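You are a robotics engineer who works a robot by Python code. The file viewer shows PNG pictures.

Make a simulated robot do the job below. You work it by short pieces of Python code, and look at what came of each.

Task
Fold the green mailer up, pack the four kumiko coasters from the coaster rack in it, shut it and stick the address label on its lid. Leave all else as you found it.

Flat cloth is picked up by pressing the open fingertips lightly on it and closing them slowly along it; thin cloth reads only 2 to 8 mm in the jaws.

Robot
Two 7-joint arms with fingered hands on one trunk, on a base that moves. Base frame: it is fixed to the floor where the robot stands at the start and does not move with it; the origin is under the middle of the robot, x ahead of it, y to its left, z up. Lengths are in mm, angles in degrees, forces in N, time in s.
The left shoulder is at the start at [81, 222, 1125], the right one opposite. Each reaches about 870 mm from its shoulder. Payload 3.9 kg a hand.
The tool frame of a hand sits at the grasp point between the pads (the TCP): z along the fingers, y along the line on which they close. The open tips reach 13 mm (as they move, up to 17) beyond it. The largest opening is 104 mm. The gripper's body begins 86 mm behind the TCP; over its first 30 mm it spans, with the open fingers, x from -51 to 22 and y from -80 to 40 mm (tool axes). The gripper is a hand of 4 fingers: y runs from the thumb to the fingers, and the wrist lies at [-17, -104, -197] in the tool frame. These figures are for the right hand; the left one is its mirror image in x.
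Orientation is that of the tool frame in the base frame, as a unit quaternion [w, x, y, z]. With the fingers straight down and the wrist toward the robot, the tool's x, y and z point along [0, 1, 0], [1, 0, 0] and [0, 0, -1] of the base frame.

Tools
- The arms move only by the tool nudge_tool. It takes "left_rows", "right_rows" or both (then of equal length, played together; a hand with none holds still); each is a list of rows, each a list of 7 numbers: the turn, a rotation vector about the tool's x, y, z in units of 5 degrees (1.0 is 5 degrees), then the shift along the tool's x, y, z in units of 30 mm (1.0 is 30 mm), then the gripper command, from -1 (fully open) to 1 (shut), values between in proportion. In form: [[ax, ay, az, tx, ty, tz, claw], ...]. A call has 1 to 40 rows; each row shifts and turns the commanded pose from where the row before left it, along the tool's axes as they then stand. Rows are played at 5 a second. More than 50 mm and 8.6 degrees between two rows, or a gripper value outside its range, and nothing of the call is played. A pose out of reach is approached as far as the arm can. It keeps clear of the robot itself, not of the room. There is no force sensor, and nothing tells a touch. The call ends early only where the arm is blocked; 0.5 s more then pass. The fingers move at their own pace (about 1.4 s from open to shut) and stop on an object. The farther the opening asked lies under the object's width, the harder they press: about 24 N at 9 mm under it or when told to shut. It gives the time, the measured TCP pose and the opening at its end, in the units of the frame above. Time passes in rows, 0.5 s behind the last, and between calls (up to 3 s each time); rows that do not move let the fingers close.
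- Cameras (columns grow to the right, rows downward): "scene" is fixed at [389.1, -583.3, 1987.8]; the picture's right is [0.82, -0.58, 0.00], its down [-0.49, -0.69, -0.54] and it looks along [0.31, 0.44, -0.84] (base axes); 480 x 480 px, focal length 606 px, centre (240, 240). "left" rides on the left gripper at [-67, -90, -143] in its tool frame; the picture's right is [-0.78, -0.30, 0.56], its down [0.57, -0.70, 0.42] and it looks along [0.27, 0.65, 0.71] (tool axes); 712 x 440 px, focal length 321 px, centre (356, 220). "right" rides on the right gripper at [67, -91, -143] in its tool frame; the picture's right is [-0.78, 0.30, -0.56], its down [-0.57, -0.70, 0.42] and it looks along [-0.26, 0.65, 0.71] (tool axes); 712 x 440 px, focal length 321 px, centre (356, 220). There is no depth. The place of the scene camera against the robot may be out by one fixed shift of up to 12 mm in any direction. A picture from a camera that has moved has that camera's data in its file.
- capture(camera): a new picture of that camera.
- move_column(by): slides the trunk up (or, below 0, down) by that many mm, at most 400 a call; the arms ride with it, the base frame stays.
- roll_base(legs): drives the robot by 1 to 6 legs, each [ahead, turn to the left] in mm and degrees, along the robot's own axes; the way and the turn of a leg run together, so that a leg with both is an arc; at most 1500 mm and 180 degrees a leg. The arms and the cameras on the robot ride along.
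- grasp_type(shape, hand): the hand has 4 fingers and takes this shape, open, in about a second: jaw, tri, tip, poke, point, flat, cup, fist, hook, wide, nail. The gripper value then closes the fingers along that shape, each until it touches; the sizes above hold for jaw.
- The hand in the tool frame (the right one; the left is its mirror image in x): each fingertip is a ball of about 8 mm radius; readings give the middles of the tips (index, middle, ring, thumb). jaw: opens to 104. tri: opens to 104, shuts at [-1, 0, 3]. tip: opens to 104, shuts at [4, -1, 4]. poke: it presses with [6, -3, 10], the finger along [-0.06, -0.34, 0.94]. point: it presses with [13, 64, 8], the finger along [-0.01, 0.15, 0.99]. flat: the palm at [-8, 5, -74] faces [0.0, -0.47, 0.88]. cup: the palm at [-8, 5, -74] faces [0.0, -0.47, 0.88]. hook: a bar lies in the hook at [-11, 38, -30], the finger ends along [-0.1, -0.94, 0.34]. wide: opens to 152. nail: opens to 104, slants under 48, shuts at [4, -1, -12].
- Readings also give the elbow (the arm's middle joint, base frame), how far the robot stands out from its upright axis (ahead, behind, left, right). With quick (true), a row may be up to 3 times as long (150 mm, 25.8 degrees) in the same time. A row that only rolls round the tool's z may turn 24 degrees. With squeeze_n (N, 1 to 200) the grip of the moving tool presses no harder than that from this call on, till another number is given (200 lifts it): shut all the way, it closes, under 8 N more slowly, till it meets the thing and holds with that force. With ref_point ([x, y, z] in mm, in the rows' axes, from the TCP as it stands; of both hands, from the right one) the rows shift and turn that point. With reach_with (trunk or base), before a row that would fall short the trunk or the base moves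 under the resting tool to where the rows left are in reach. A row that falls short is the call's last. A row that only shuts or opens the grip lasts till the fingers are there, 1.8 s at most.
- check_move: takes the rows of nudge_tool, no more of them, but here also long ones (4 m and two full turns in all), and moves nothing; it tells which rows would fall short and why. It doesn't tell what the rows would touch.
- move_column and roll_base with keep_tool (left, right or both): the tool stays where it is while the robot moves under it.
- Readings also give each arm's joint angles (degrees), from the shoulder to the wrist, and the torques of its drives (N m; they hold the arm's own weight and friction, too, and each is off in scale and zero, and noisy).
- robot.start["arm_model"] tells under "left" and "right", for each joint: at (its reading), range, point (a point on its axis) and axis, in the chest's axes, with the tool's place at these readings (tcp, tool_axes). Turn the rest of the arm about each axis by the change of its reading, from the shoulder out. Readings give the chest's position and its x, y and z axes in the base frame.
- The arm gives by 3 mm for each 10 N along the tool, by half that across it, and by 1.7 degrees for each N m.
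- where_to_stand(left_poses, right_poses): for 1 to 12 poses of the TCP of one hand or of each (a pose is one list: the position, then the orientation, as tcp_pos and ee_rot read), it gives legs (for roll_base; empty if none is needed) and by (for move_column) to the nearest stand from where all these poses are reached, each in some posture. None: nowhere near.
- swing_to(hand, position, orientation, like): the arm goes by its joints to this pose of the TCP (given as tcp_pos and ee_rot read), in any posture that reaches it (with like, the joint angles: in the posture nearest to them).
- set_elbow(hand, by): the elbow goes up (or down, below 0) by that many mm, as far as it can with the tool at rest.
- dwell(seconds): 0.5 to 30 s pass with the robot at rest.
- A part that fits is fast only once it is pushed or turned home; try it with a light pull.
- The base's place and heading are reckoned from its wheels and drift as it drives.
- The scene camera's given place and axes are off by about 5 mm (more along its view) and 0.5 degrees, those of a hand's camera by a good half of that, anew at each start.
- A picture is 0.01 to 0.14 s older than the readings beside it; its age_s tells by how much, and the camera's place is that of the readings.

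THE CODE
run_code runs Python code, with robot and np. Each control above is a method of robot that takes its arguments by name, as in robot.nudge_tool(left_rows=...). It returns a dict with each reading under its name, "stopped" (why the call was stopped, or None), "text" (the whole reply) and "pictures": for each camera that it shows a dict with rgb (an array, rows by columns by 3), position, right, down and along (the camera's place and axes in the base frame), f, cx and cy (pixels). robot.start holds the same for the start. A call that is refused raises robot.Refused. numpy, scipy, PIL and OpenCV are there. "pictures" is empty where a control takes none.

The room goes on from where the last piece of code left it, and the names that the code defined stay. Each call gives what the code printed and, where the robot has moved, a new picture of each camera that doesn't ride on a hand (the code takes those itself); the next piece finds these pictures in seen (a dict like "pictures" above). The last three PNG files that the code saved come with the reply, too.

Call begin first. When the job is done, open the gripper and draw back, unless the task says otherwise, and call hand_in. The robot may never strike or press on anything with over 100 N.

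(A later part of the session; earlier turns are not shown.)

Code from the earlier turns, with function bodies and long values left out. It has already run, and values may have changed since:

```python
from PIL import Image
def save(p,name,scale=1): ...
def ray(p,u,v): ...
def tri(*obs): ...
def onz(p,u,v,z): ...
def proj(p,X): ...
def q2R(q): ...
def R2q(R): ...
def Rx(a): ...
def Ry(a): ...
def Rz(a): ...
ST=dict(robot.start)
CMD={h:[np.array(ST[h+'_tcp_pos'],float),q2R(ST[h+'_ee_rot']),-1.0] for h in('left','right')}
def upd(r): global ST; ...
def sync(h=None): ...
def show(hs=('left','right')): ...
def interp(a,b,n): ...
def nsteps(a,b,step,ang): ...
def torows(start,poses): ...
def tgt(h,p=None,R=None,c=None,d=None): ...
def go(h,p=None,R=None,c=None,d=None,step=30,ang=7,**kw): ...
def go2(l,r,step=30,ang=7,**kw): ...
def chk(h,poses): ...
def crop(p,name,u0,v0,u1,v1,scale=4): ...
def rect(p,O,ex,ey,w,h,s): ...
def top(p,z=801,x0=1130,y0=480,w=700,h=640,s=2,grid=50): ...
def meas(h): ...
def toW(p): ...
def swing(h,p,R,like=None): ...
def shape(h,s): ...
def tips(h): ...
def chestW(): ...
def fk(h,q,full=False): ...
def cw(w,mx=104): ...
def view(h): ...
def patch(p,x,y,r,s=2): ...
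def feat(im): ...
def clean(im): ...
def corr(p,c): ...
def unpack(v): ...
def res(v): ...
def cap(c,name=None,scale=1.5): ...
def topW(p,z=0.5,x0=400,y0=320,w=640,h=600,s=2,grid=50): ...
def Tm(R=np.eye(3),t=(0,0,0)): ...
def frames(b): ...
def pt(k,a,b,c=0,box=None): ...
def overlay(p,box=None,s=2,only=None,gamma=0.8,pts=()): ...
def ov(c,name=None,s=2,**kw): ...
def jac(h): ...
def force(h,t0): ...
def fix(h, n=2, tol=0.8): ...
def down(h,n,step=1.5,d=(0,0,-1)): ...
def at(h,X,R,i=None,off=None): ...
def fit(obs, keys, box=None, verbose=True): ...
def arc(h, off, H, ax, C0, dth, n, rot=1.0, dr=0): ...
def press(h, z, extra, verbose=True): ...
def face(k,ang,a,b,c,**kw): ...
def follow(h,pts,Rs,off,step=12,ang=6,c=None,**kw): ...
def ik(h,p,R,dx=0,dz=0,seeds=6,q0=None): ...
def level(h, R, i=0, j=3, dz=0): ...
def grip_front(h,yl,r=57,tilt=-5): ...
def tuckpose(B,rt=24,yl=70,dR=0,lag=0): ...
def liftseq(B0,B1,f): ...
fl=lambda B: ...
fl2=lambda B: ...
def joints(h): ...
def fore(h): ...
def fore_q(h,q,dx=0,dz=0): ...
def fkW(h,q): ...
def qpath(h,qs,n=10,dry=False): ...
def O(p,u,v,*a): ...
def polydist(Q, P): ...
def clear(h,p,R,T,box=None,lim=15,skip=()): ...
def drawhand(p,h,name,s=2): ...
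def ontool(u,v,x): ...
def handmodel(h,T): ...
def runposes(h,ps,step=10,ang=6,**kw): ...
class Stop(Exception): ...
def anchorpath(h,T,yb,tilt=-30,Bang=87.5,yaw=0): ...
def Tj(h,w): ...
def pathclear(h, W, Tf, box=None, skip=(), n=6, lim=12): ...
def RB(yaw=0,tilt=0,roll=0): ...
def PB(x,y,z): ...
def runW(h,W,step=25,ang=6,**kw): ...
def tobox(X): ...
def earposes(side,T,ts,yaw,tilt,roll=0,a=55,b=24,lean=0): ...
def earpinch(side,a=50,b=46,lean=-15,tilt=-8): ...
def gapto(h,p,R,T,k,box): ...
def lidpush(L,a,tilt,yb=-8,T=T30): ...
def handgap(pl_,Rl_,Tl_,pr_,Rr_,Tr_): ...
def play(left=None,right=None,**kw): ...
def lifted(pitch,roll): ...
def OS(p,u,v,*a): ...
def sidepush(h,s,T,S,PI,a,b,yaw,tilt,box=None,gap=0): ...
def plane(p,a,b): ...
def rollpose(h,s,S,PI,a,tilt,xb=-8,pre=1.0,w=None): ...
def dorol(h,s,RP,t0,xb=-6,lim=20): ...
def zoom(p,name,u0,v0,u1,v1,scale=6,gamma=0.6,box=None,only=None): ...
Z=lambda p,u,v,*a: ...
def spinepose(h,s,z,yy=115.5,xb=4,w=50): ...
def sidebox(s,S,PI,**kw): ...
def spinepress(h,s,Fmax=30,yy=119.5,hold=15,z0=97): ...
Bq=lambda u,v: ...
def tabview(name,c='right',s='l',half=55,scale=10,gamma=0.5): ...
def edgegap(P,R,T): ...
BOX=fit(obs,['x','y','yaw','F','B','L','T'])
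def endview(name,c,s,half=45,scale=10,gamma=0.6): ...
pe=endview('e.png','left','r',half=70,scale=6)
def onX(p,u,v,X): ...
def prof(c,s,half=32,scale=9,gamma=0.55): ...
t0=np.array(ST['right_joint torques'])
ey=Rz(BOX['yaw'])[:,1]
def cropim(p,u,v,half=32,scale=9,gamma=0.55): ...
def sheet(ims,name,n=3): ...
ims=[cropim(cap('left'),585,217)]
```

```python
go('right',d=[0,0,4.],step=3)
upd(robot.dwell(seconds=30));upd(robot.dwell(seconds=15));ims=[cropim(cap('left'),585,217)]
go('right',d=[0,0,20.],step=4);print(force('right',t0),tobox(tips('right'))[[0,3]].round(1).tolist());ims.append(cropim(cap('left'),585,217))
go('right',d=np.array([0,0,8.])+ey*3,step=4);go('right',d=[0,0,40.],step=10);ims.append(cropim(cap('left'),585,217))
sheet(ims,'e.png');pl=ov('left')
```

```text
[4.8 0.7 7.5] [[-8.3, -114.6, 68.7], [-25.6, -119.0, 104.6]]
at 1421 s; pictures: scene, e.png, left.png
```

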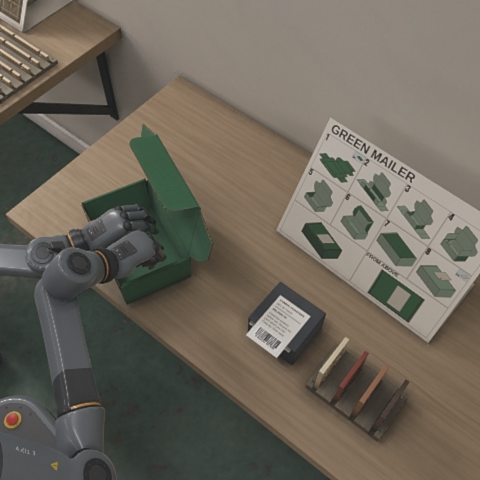

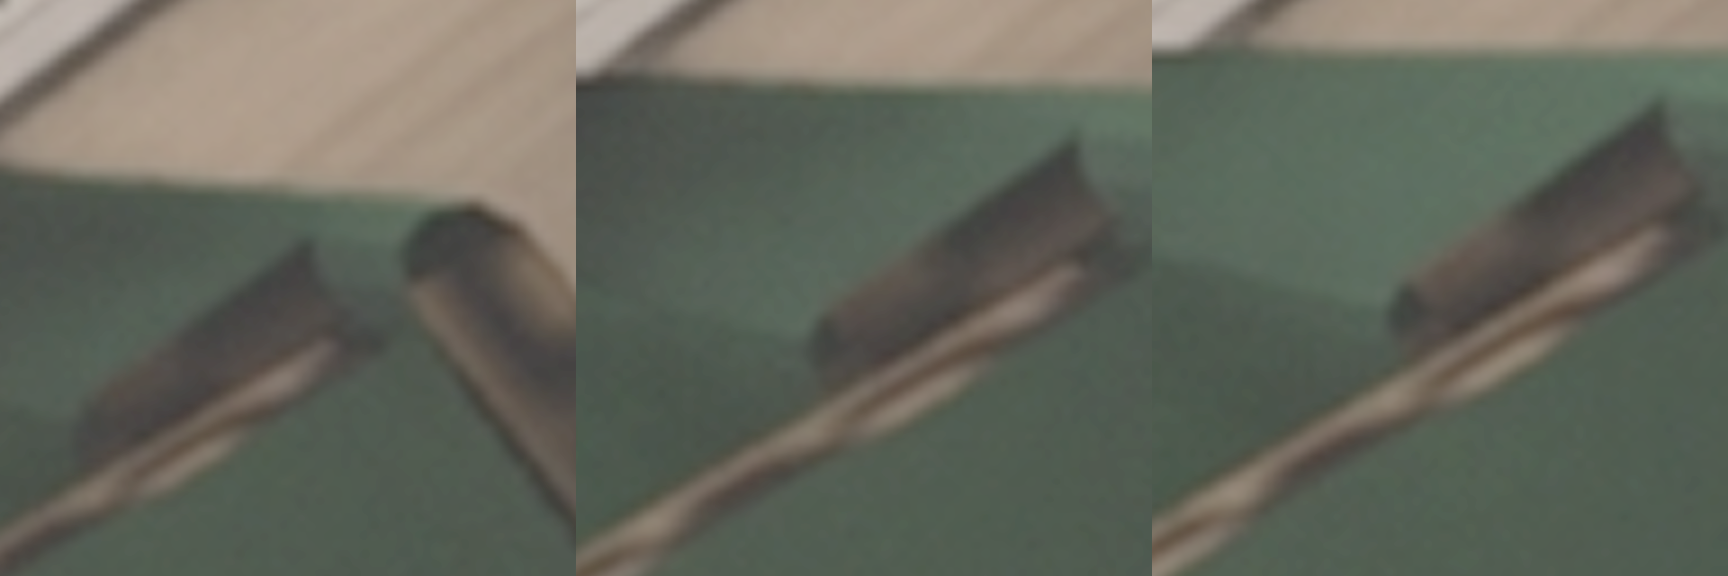

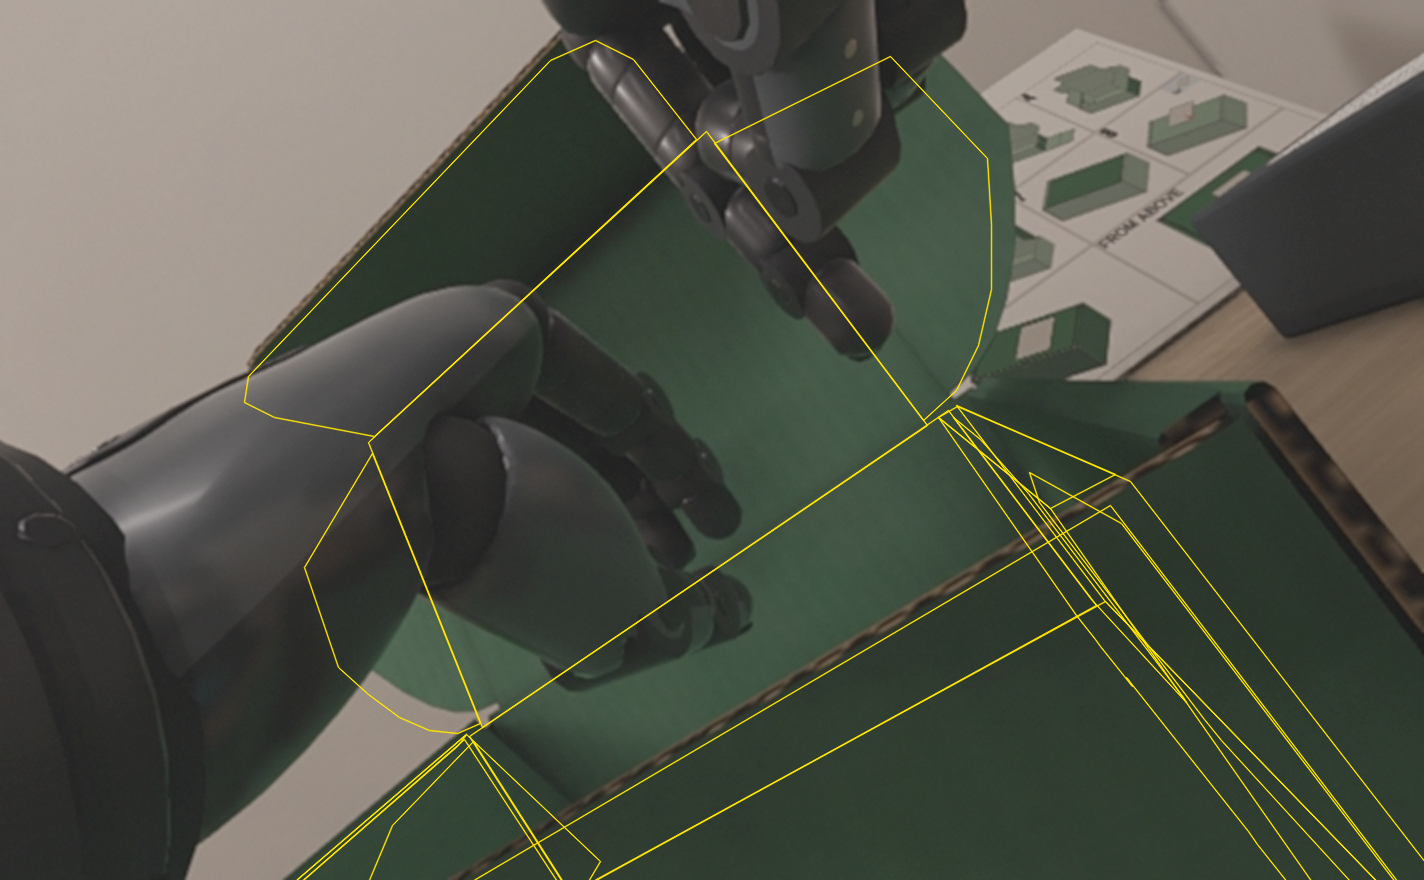

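```python
print(onX(pl,1168/2,432/2,-73.3),onX(pl,1221/2,396/2,-73.3))
Rpoke=CMD['right'][1].copy();sync()
go('right',p=PB(-30,-190,170),R=RB(50,-8),step=25);shape('right','jaw');go('right',c=cw(10))
runW('left',[[PB(10,-35,110),RB(0,-45),10],[PB(-20,30,150),RB(-30,-15),20],[PB(-20,110,160),RB(-70,-5),40]],step=25)
BOX.update(x=-29,y=-9,Pr=94,Ir=85)
pl=ov('left');pr=ov('right');ps=ov('scene')
```

```text
[ -73.3 -127.    77.7] [ -73.3 -132.6   78. ]
at 1429 s; pictures: scene, left.png, right.png, scene.png
```

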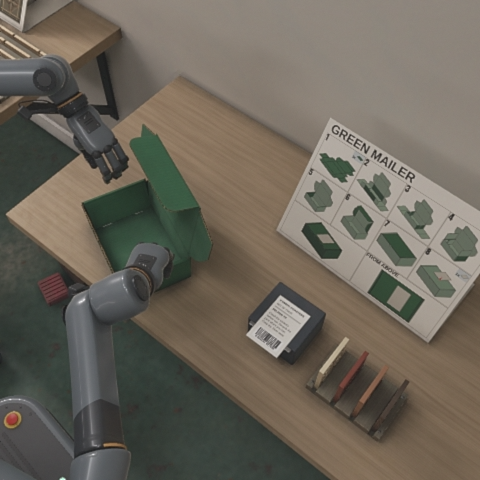

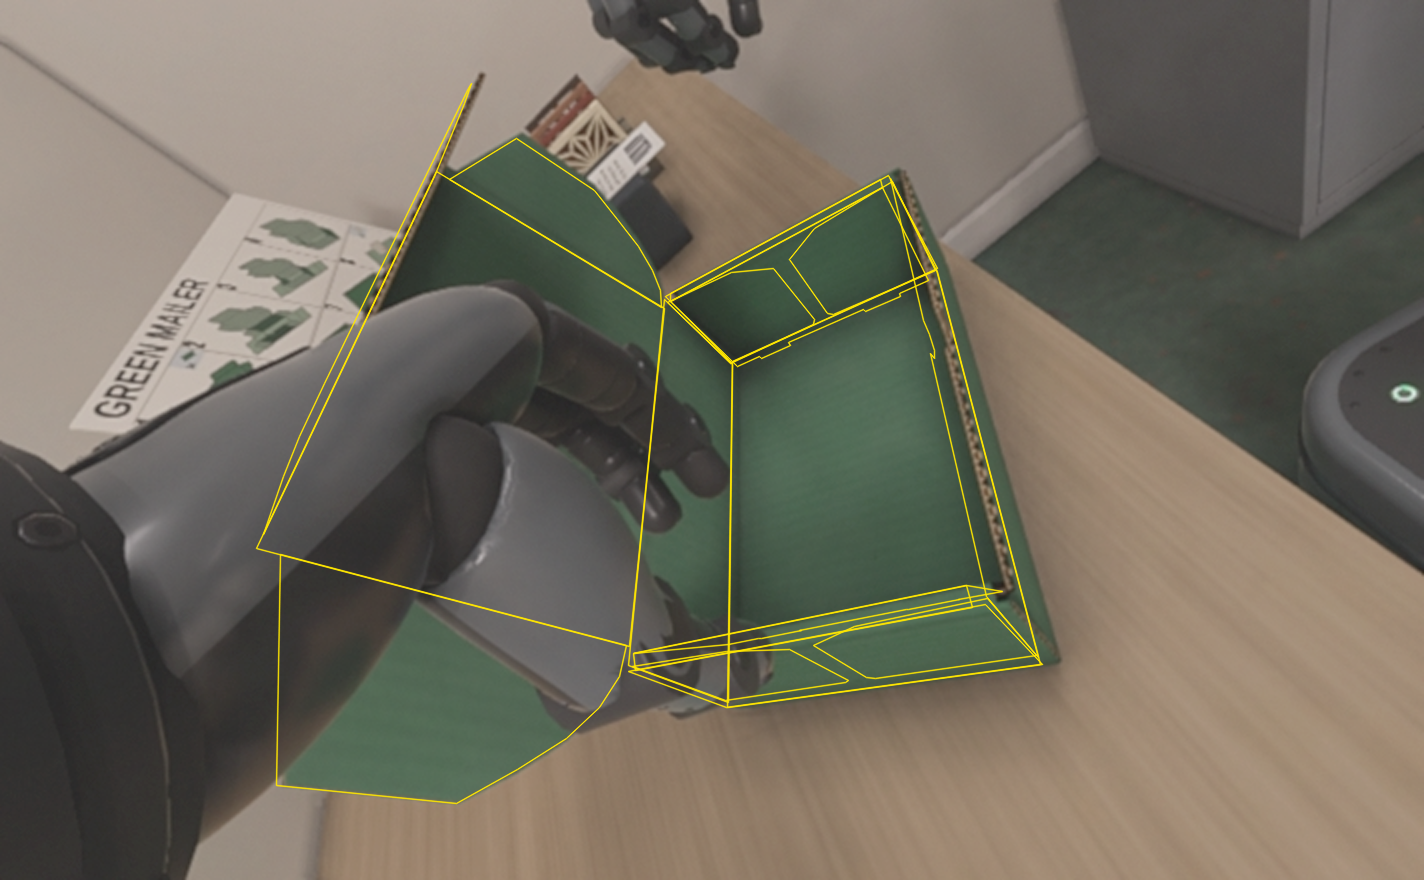

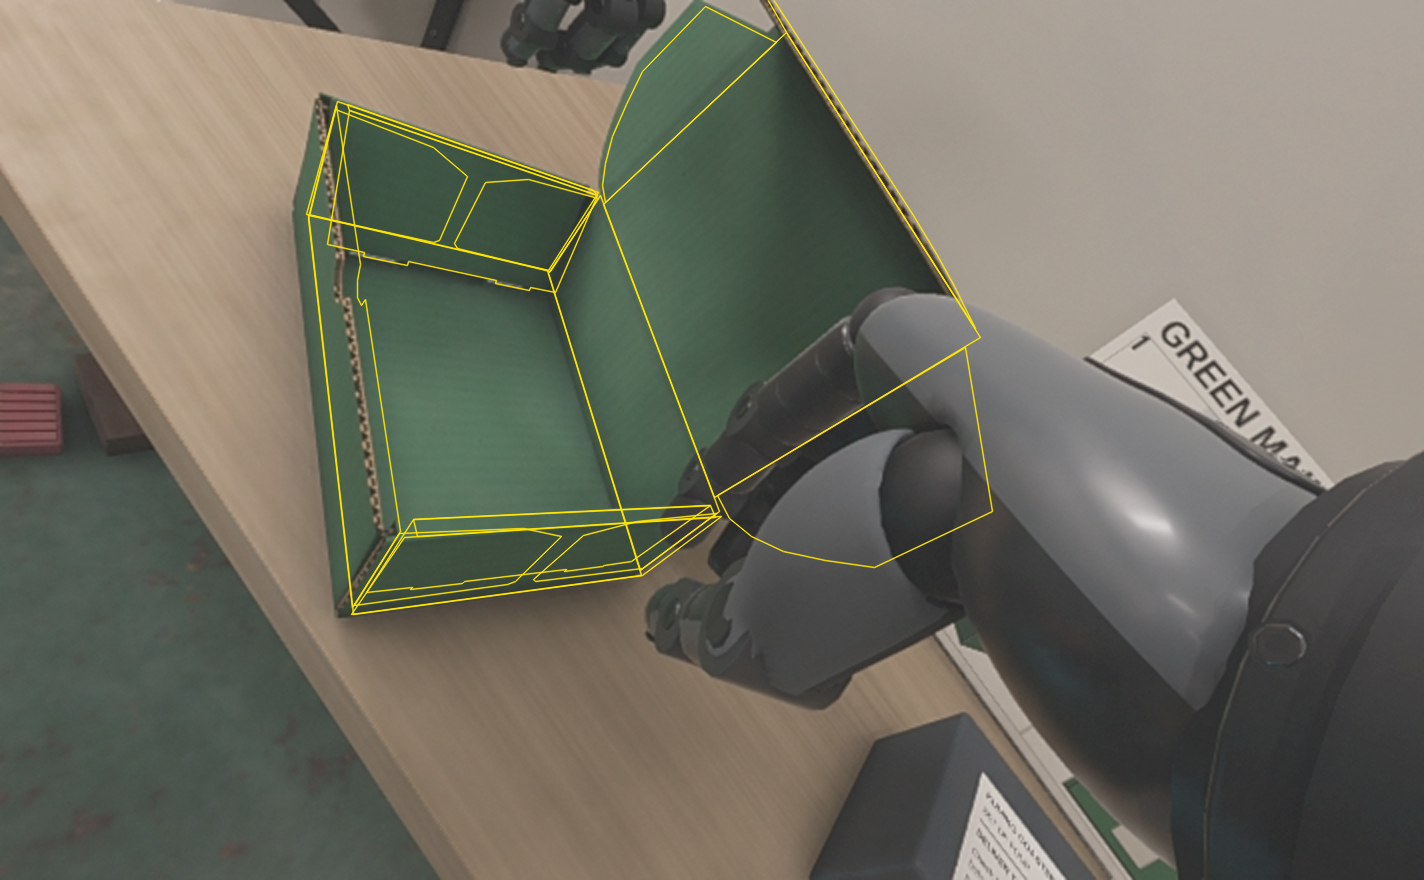

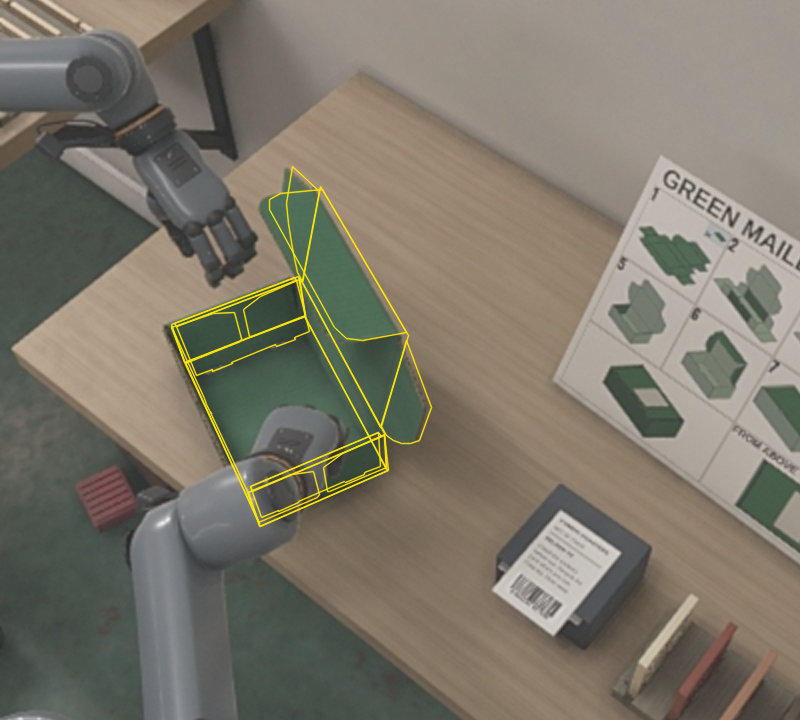

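```python
obs=[O(pl,902,172,'F',76.5,118),O(pl,1008,590,'F',76.5,-118),O(pl,1060,660,'Sl',0,77.5,-1.4),O(pl,520,134,'Wr',67.5,118.5),O(pl,457,802,'Wl',67.5,-63),
 O(pr,320,98,'F',76.5,-118),O(pr,380,530,'F',76.5,118),O(pr,338,616,'Sr',0,-77.5,-1.4),O(pr,294,212,'Sl',0,77.5,-1.4),O(pr,598,192,'B',77.2,118)]
BOX=fit(obs,['x','y','yaw','F','B','L'])
sync()
# observer
Wr=[[CMD['right'][0],CMD['right'][1],10],[PB(-10,-80,150),RB(35,-5),10],[PB(18,-10,105),RB(30,0),10]]
pathclear('right',Wr,lambda w:Tj('right',w));runW('right',Wr[1:],step=25)
q=rollpose('left','l',90,162,60,-3,pre=-5,xb=0);print(q[2],tobox(q[0]+Tj('left',q[2]+6)@q[1].T).round())
Wl=[[CMD['left'][0],CMD['left'][1],40],[q[0]+[0,0,100],q[1],q[2]+8],[q[0],q[1],q[2]+8]]
pathclear('left',Wl,lambda w:Tj('left',w));print([handgap(p,R,Tj('left',w),Wr[2][0],Wr[2][1],Tj('right',10)) for p,R,w in Wl])
```

```text
{'x': -34.4, 'y': -7.3, 'yaw': -18.4, 'F': 87.8, 'B': 85.1, 'L': -8.5} res [ 0.3  0.1  0.5  0.9 -0.4  2.7 -0.4  0.7  1.8  0.6  0.   1.4  0.3  1.5 -0.4  2.1  0.3 -1.   0.8  1.6]
[-69. -80. 150.] {} ik 0.0 22.8 fore [-227. -114.  301.] elb [-373. -423.  317.]
[-20. -22. 105.] {} ik 0.0 43.0 fore [-169.  -46.  267.] elb [-313. -351.  321.]
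33.0 [[ -9.  84.  24.]
 [ 11.  83.  23.]
 [ 32.  84.  27.]
 [ -0. 138.  23.]]
[  1.  98. 126.] {} ik 0.0 36.6 fore [ 30. 159. 356.] elb [-274.  313.  385.]
[ 1. 98. 26.] {'Sl': (8, 'thumb'), 'Pl': (9, 'thumb'), 'Il': (3, 'idx'), 'EFl': (12, 'thumb')} ik 0.0 34.8 fore [ 43. 155. 257.] elb [-273.  259.  338.]
[59, 35, 56]
at 1432 s; pictures: scene
```

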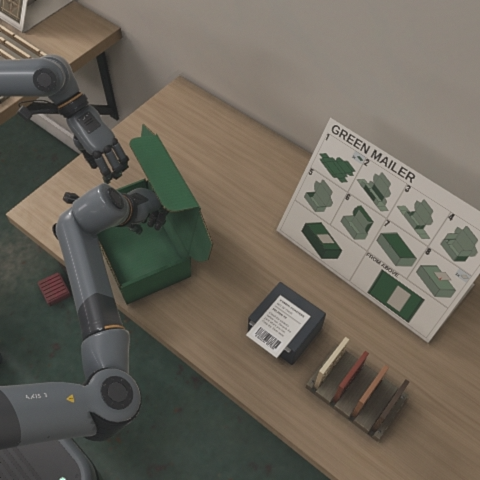

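```python
runW('left',Wl[1:2],step=25);runW('left',Wl[2:],step=12);fix('left');print(tobox(tips('left')).round())
tl0=np.array(ST['left_joint torques'])
b=dorol('left','l',[(90,168,61,-2,-3),(90,174,61,-2,-1),(90,179,61,-2,0)],tl0,xb=0)
go('left',c=1.0,squeeze_n=24);upd(robot.dwell(seconds=3));print(ST['left_gripper_width'],tobox(tips('left')).round(1).tolist())
p=tabview('t1.png');save(p,'r.png',2)
```

```text
[[-10.  83.  24.]
 [ 10.  83.  25.]
 [ 31.  84.  28.]
 [ -1. 140.  22.]]
168 25.0 30.9 [ 0.1 -0.6 -0. ] [[10.0, 90.0, 20.0], [-2.0, 137.0, 19.0]] [-0.7  2.2  0.6]
174 16.0 18.4 [-0.  -0.1 -0.6] [[11.0, 101.0, 22.0], [-2.0, 123.0, 23.0]] [0.4 2.5 1.5]
179 10.0 13.2 [-0.6 -0.5 -0.4] [[9.0, 104.0, 20.0], [-2.0, 125.0, 21.0]] [-0.9  1.5  1.8]
10.6 [[-9.5, 105.3, 19.9], [9.8, 104.6, 20.2], [29.8, 103.7, 22.6], [-1.5, 125.6, 20.5]]
at 1442 s; pictures: scene, t1.png, r.png
```

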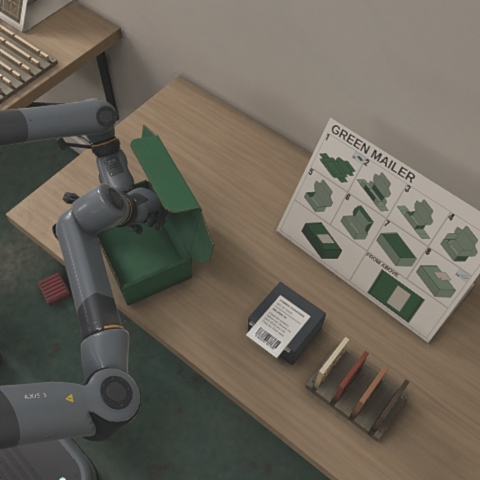

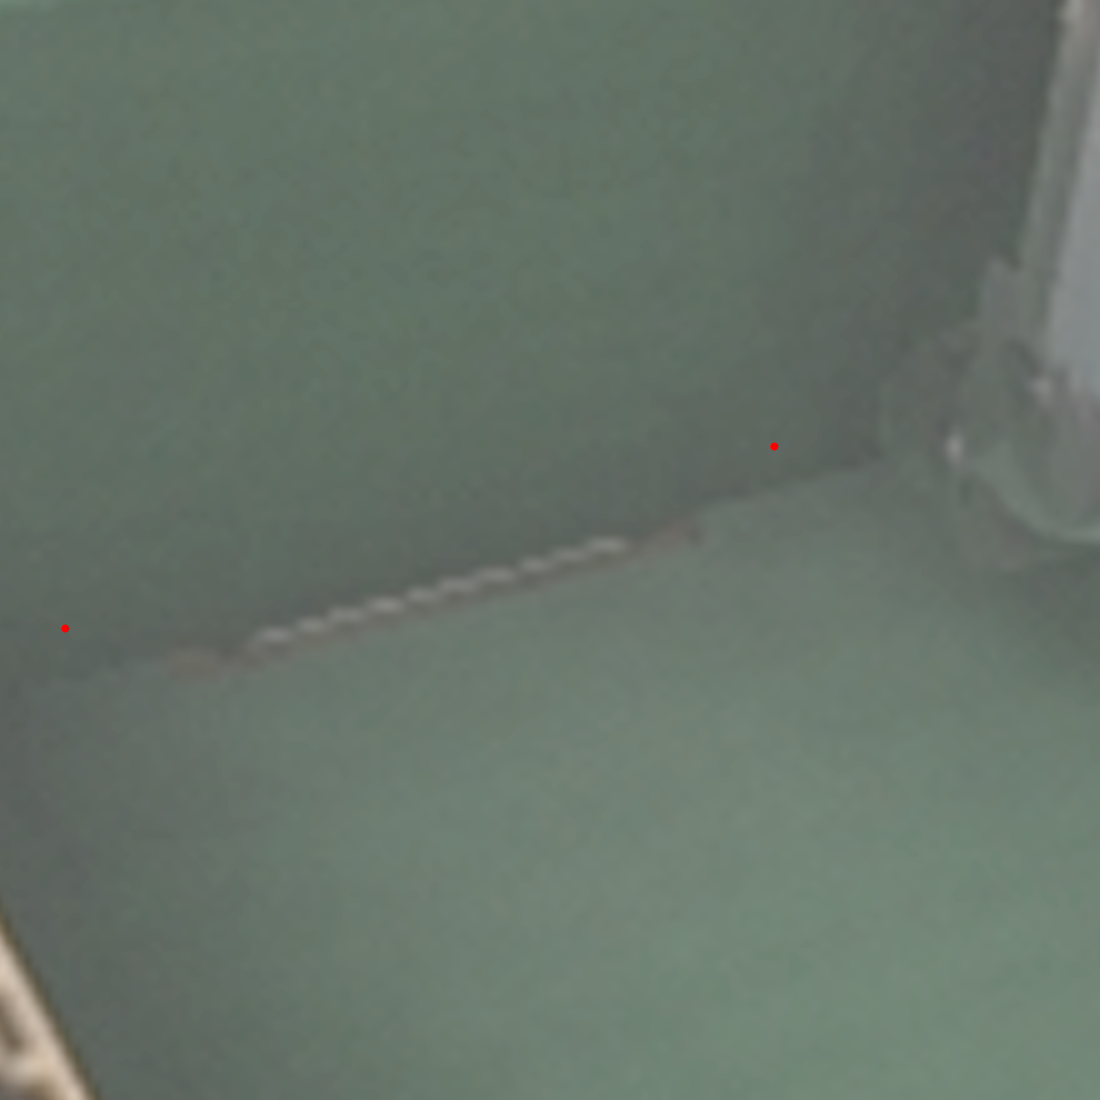

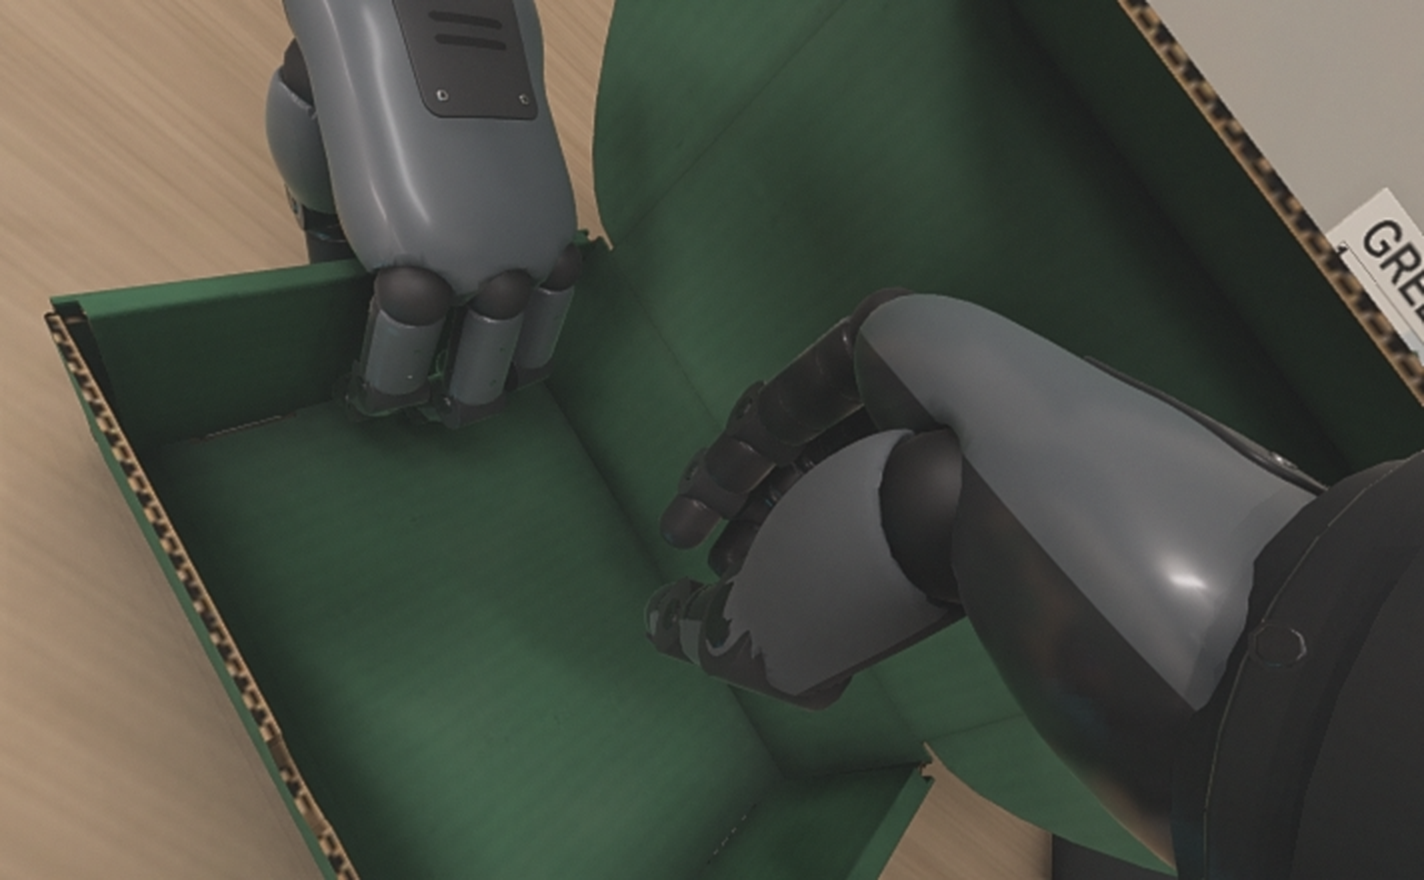

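```python
upd(robot.dwell(seconds=5));sync('left');t0=np.array(ST['left_joint torques'])
for i in range(8):
    go('left',d=[0,0,-2.5],step=2.5);F=force('left',t0);print(F,tobox(tips('left'))[[1,3]].round(1).tolist(),ST['left_gripper_width'])
    if F[2]>25: break
n=i+1
upd(robot.dwell(seconds=15))
go('left',d=[0,0,n*2.5-5.5],step=3);print(force('left',t0),tobox(tips('left'))[[1,3]].round(1).tolist(),ST['left_gripper_width'])
go('left',d=[0,0,5],step=3)
go('left',c=cw(24));upd(robot.dwell(seconds=1))
p=tabview('t1.png')
ey=Rz(BOX['yaw'])[:,1]
go('left',c=cw(50),d=-ey*4+np.array([0,0,3]));upd(robot.dwell(seconds=1))
p=tabview('t2.png')
```

```text
[ 0.5 -0.   2.2] [[9.7, 106.1, 21.7], [-1.9, 126.1, 20.4]] 11.6
[-3.4 -0.5  6.2] [[9.9, 106.2, 21.4], [-1.6, 126.3, 20.1]] 12.1
[-2.6  1.  10.9] [[10.5, 106.1, 20.0], [-1.1, 126.1, 18.7]] 12.3
[-3.6  1.4 13.9] [[10.6, 106.3, 19.5], [-0.9, 126.3, 18.2]] 12.3
[-2.3  2.9 17.5] [[11.0, 104.4, 17.7], [-0.4, 124.8, 17.9]] 12.3
[-3.4  3.4 22.1] [[11.2, 104.4, 17.2], [-0.2, 124.9, 17.4]] 12.3
[-5.1  3.4 23.9] [[10.6, 104.7, 17.8], [-0.7, 125.2, 18.0]] 12.4
[-6.2  4.3 26.7] [[11.6, 104.7, 17.2], [0.2, 125.1, 17.4]] 12.8
[-1.7  1.7  4.9] [[11.4, 104.9, 17.5], [-0.1, 125.4, 17.8]] 11.7
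at 1472 s; pictures: scene, t1.png, t2.png
```

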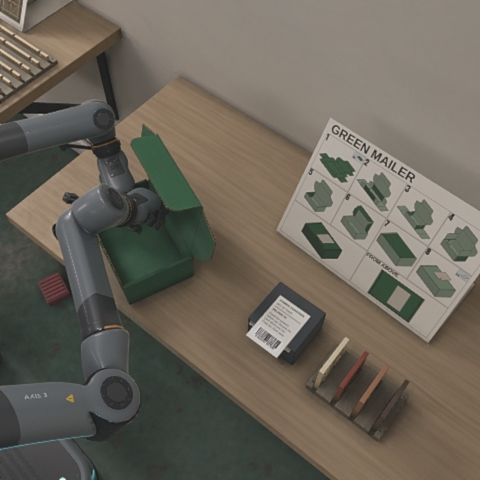

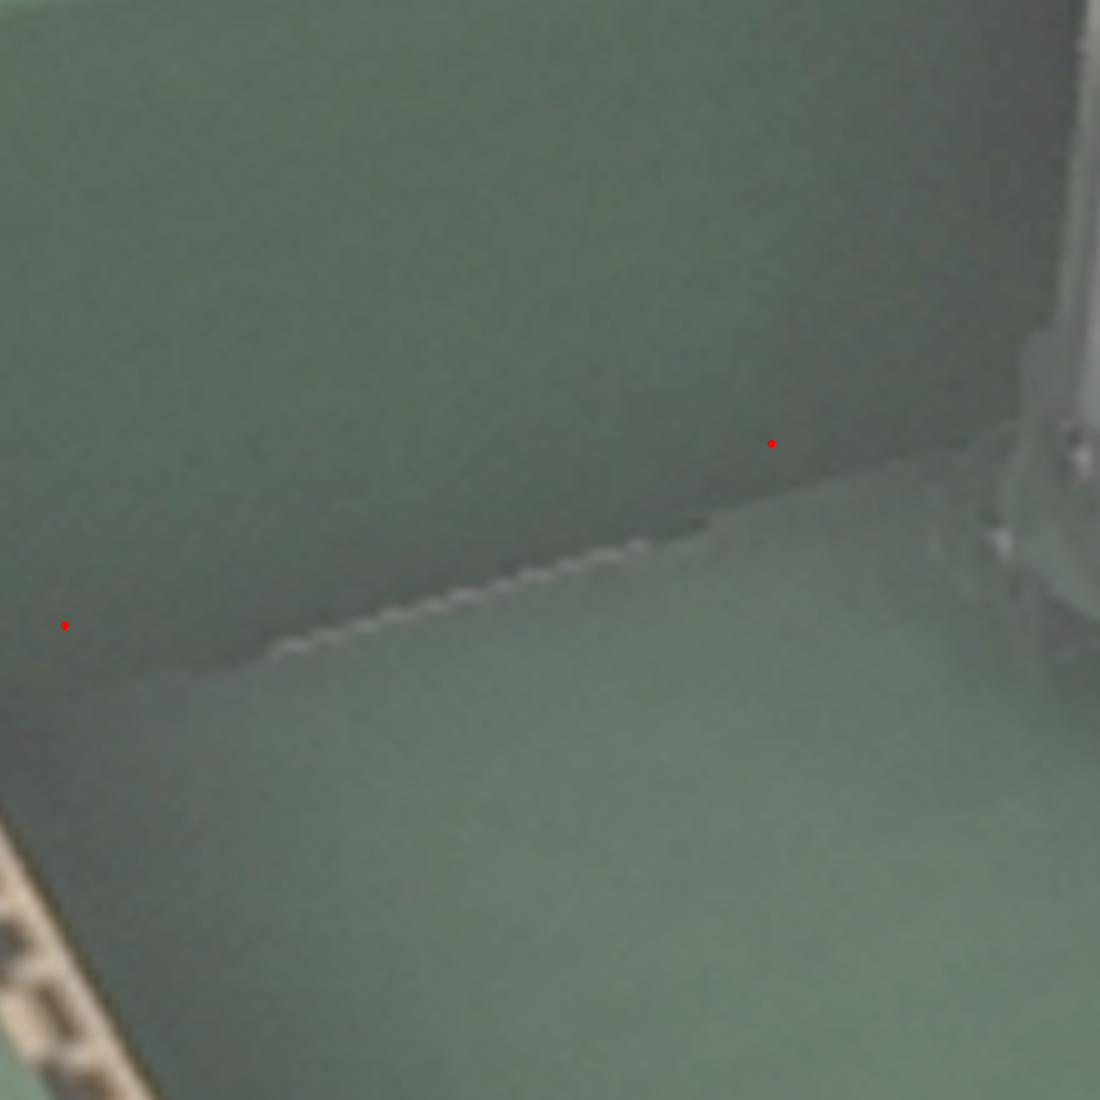

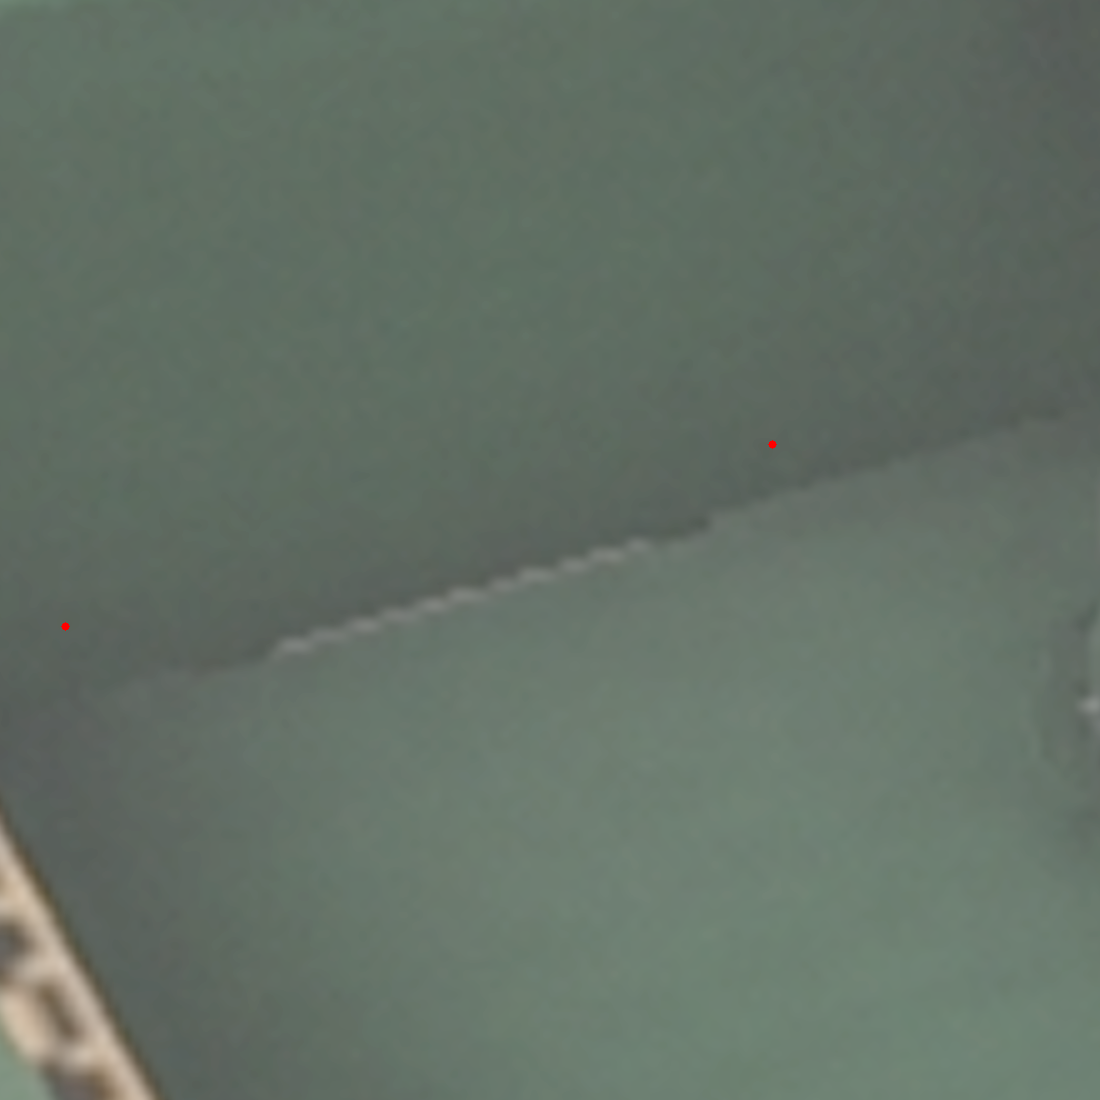

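```python
go('left',d=[0,0,105],step=15);sync()
pr=ov('right')
Tpl=np.array([[5.7,-10.8,-2.1],[-11.1,-3.7,-46.1],[-29.4,-6.7,-54.8],[17.2,-0.5,-33.8]])*[-1,1,1]
R=RB(-15,-18);P=PB(-9,101,67)-R@Tpl[0];pr_,Rr_=meas('right');Tr_=np.array(ST['right_fingertips'])
print(clear('left',P,R,Tpl),handgap(P,R,Tpl,pr_,Rr_,Tr_),handgap(P+[0,0,70],R,Tpl,pr_,Rr_,Tr_),ik('left',P,R,seeds=1))
```

```text
{'F': (14, 'thumb'), 'EFl': (8, 'idx'), 'Sl': (10, 'idx'), 'Pl': (5, 'idx'), 'Il': (-1, 'idx')} 67 53 (0.0, array([ 16.2,  17.6, -21.8,  98.8,  27.2, -51. ,  -4.7]), 40.6)
at 1474 s; pictures: scene, right.png
```

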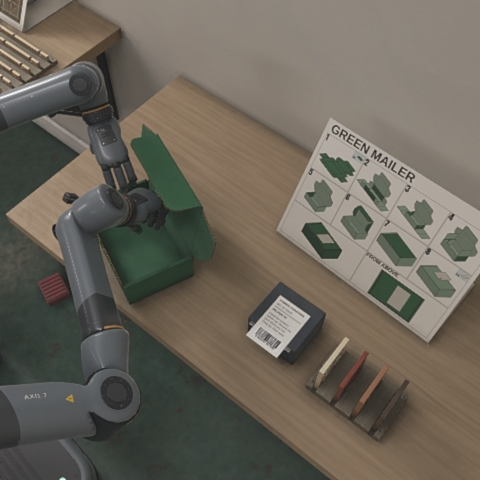

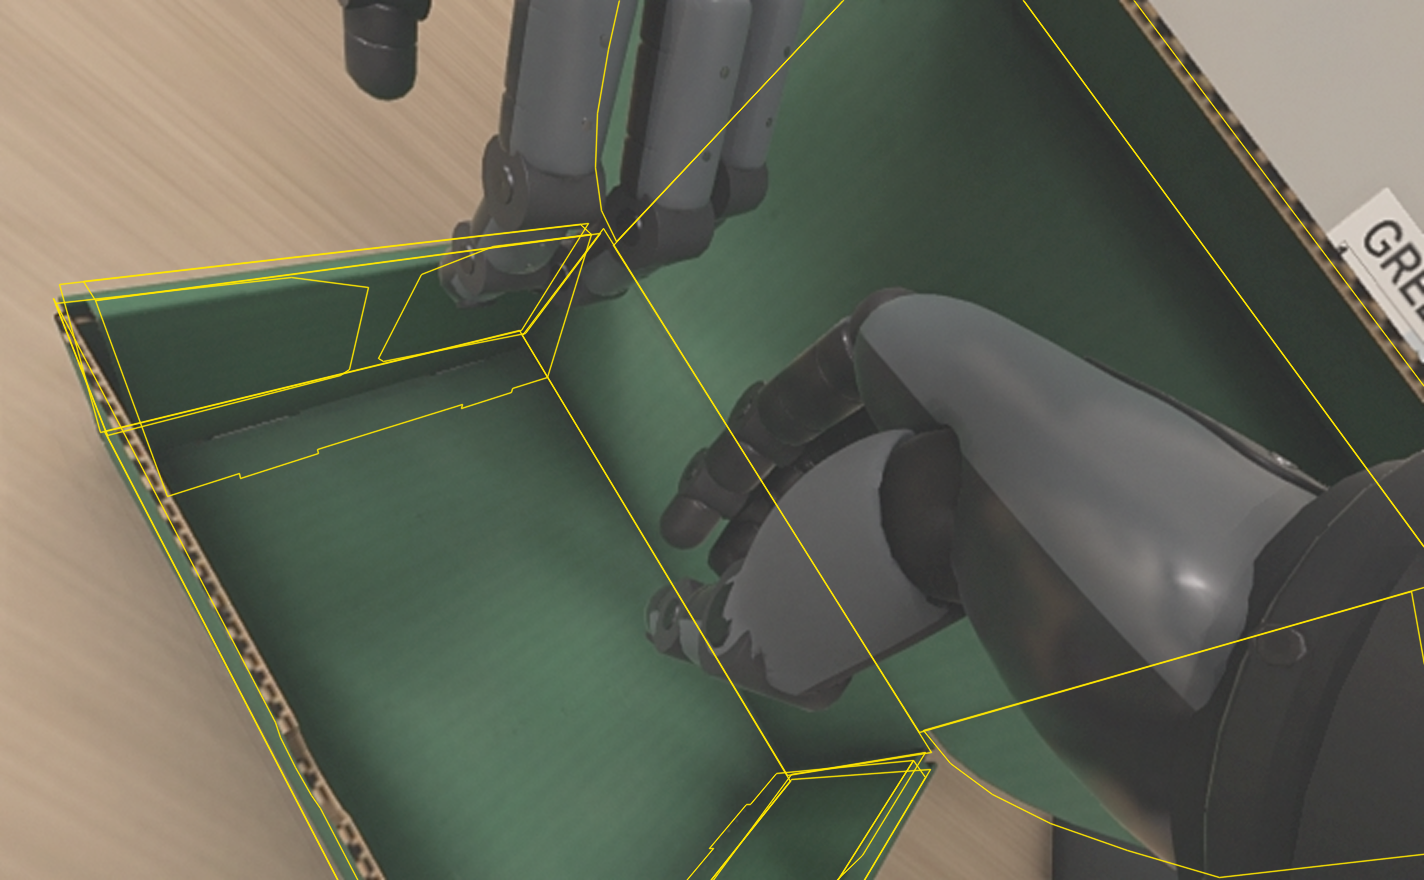

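```python
c=PB(1.5,-2.7,0);BOX.update(x=round(c[0],1),y=round(c[1],1),Pl=81,Il=97)
R=RB(-15,-18);P=PB(-9,100,67)-R@Tpl[0]
go('left',p=P+[0,0,75]+ey*15,R=R,step=25,c=cw(30));shape('left','poke');go('left',p=P+[0,0,40],step=12);upd(robot.dwell(seconds=0.5))
Tpl=np.array(ST['left_fingertips']);print(Tpl);P=PB(-9,100,67)-R@Tpl[0]
go('left',p=P+[0,0,28],step=10);fix('left');print(tobox(tips('left')).round(1))
go('left',d=[0,0,-20],step=5);print(tobox(tips('left')).round(1))
p=tabview('t1.png');save(p,'r.png',2);pl=ov('left')
```

```text
[[ -7.  -13.9  -4.3]
 [ 11.2  -3.8 -46.4]
 [ 30.3  -6.3 -53.6]
 [-16.8  -0.5 -33.9]]
[[ -6.5 100.5  92.6]
 [ -7.  118.7 137.3]
 [ -6.4 138.3 143.4]
 [ -9.3  90.5 127.5]]
[[ -6.6 101.1  71.7]
 [ -7.1 119.3 116.4]
 [ -6.5 138.9 122.5]
 [ -9.3  90.9 105.1]]
at 1484 s; pictures: scene, t1.png, r.png, left.png
```

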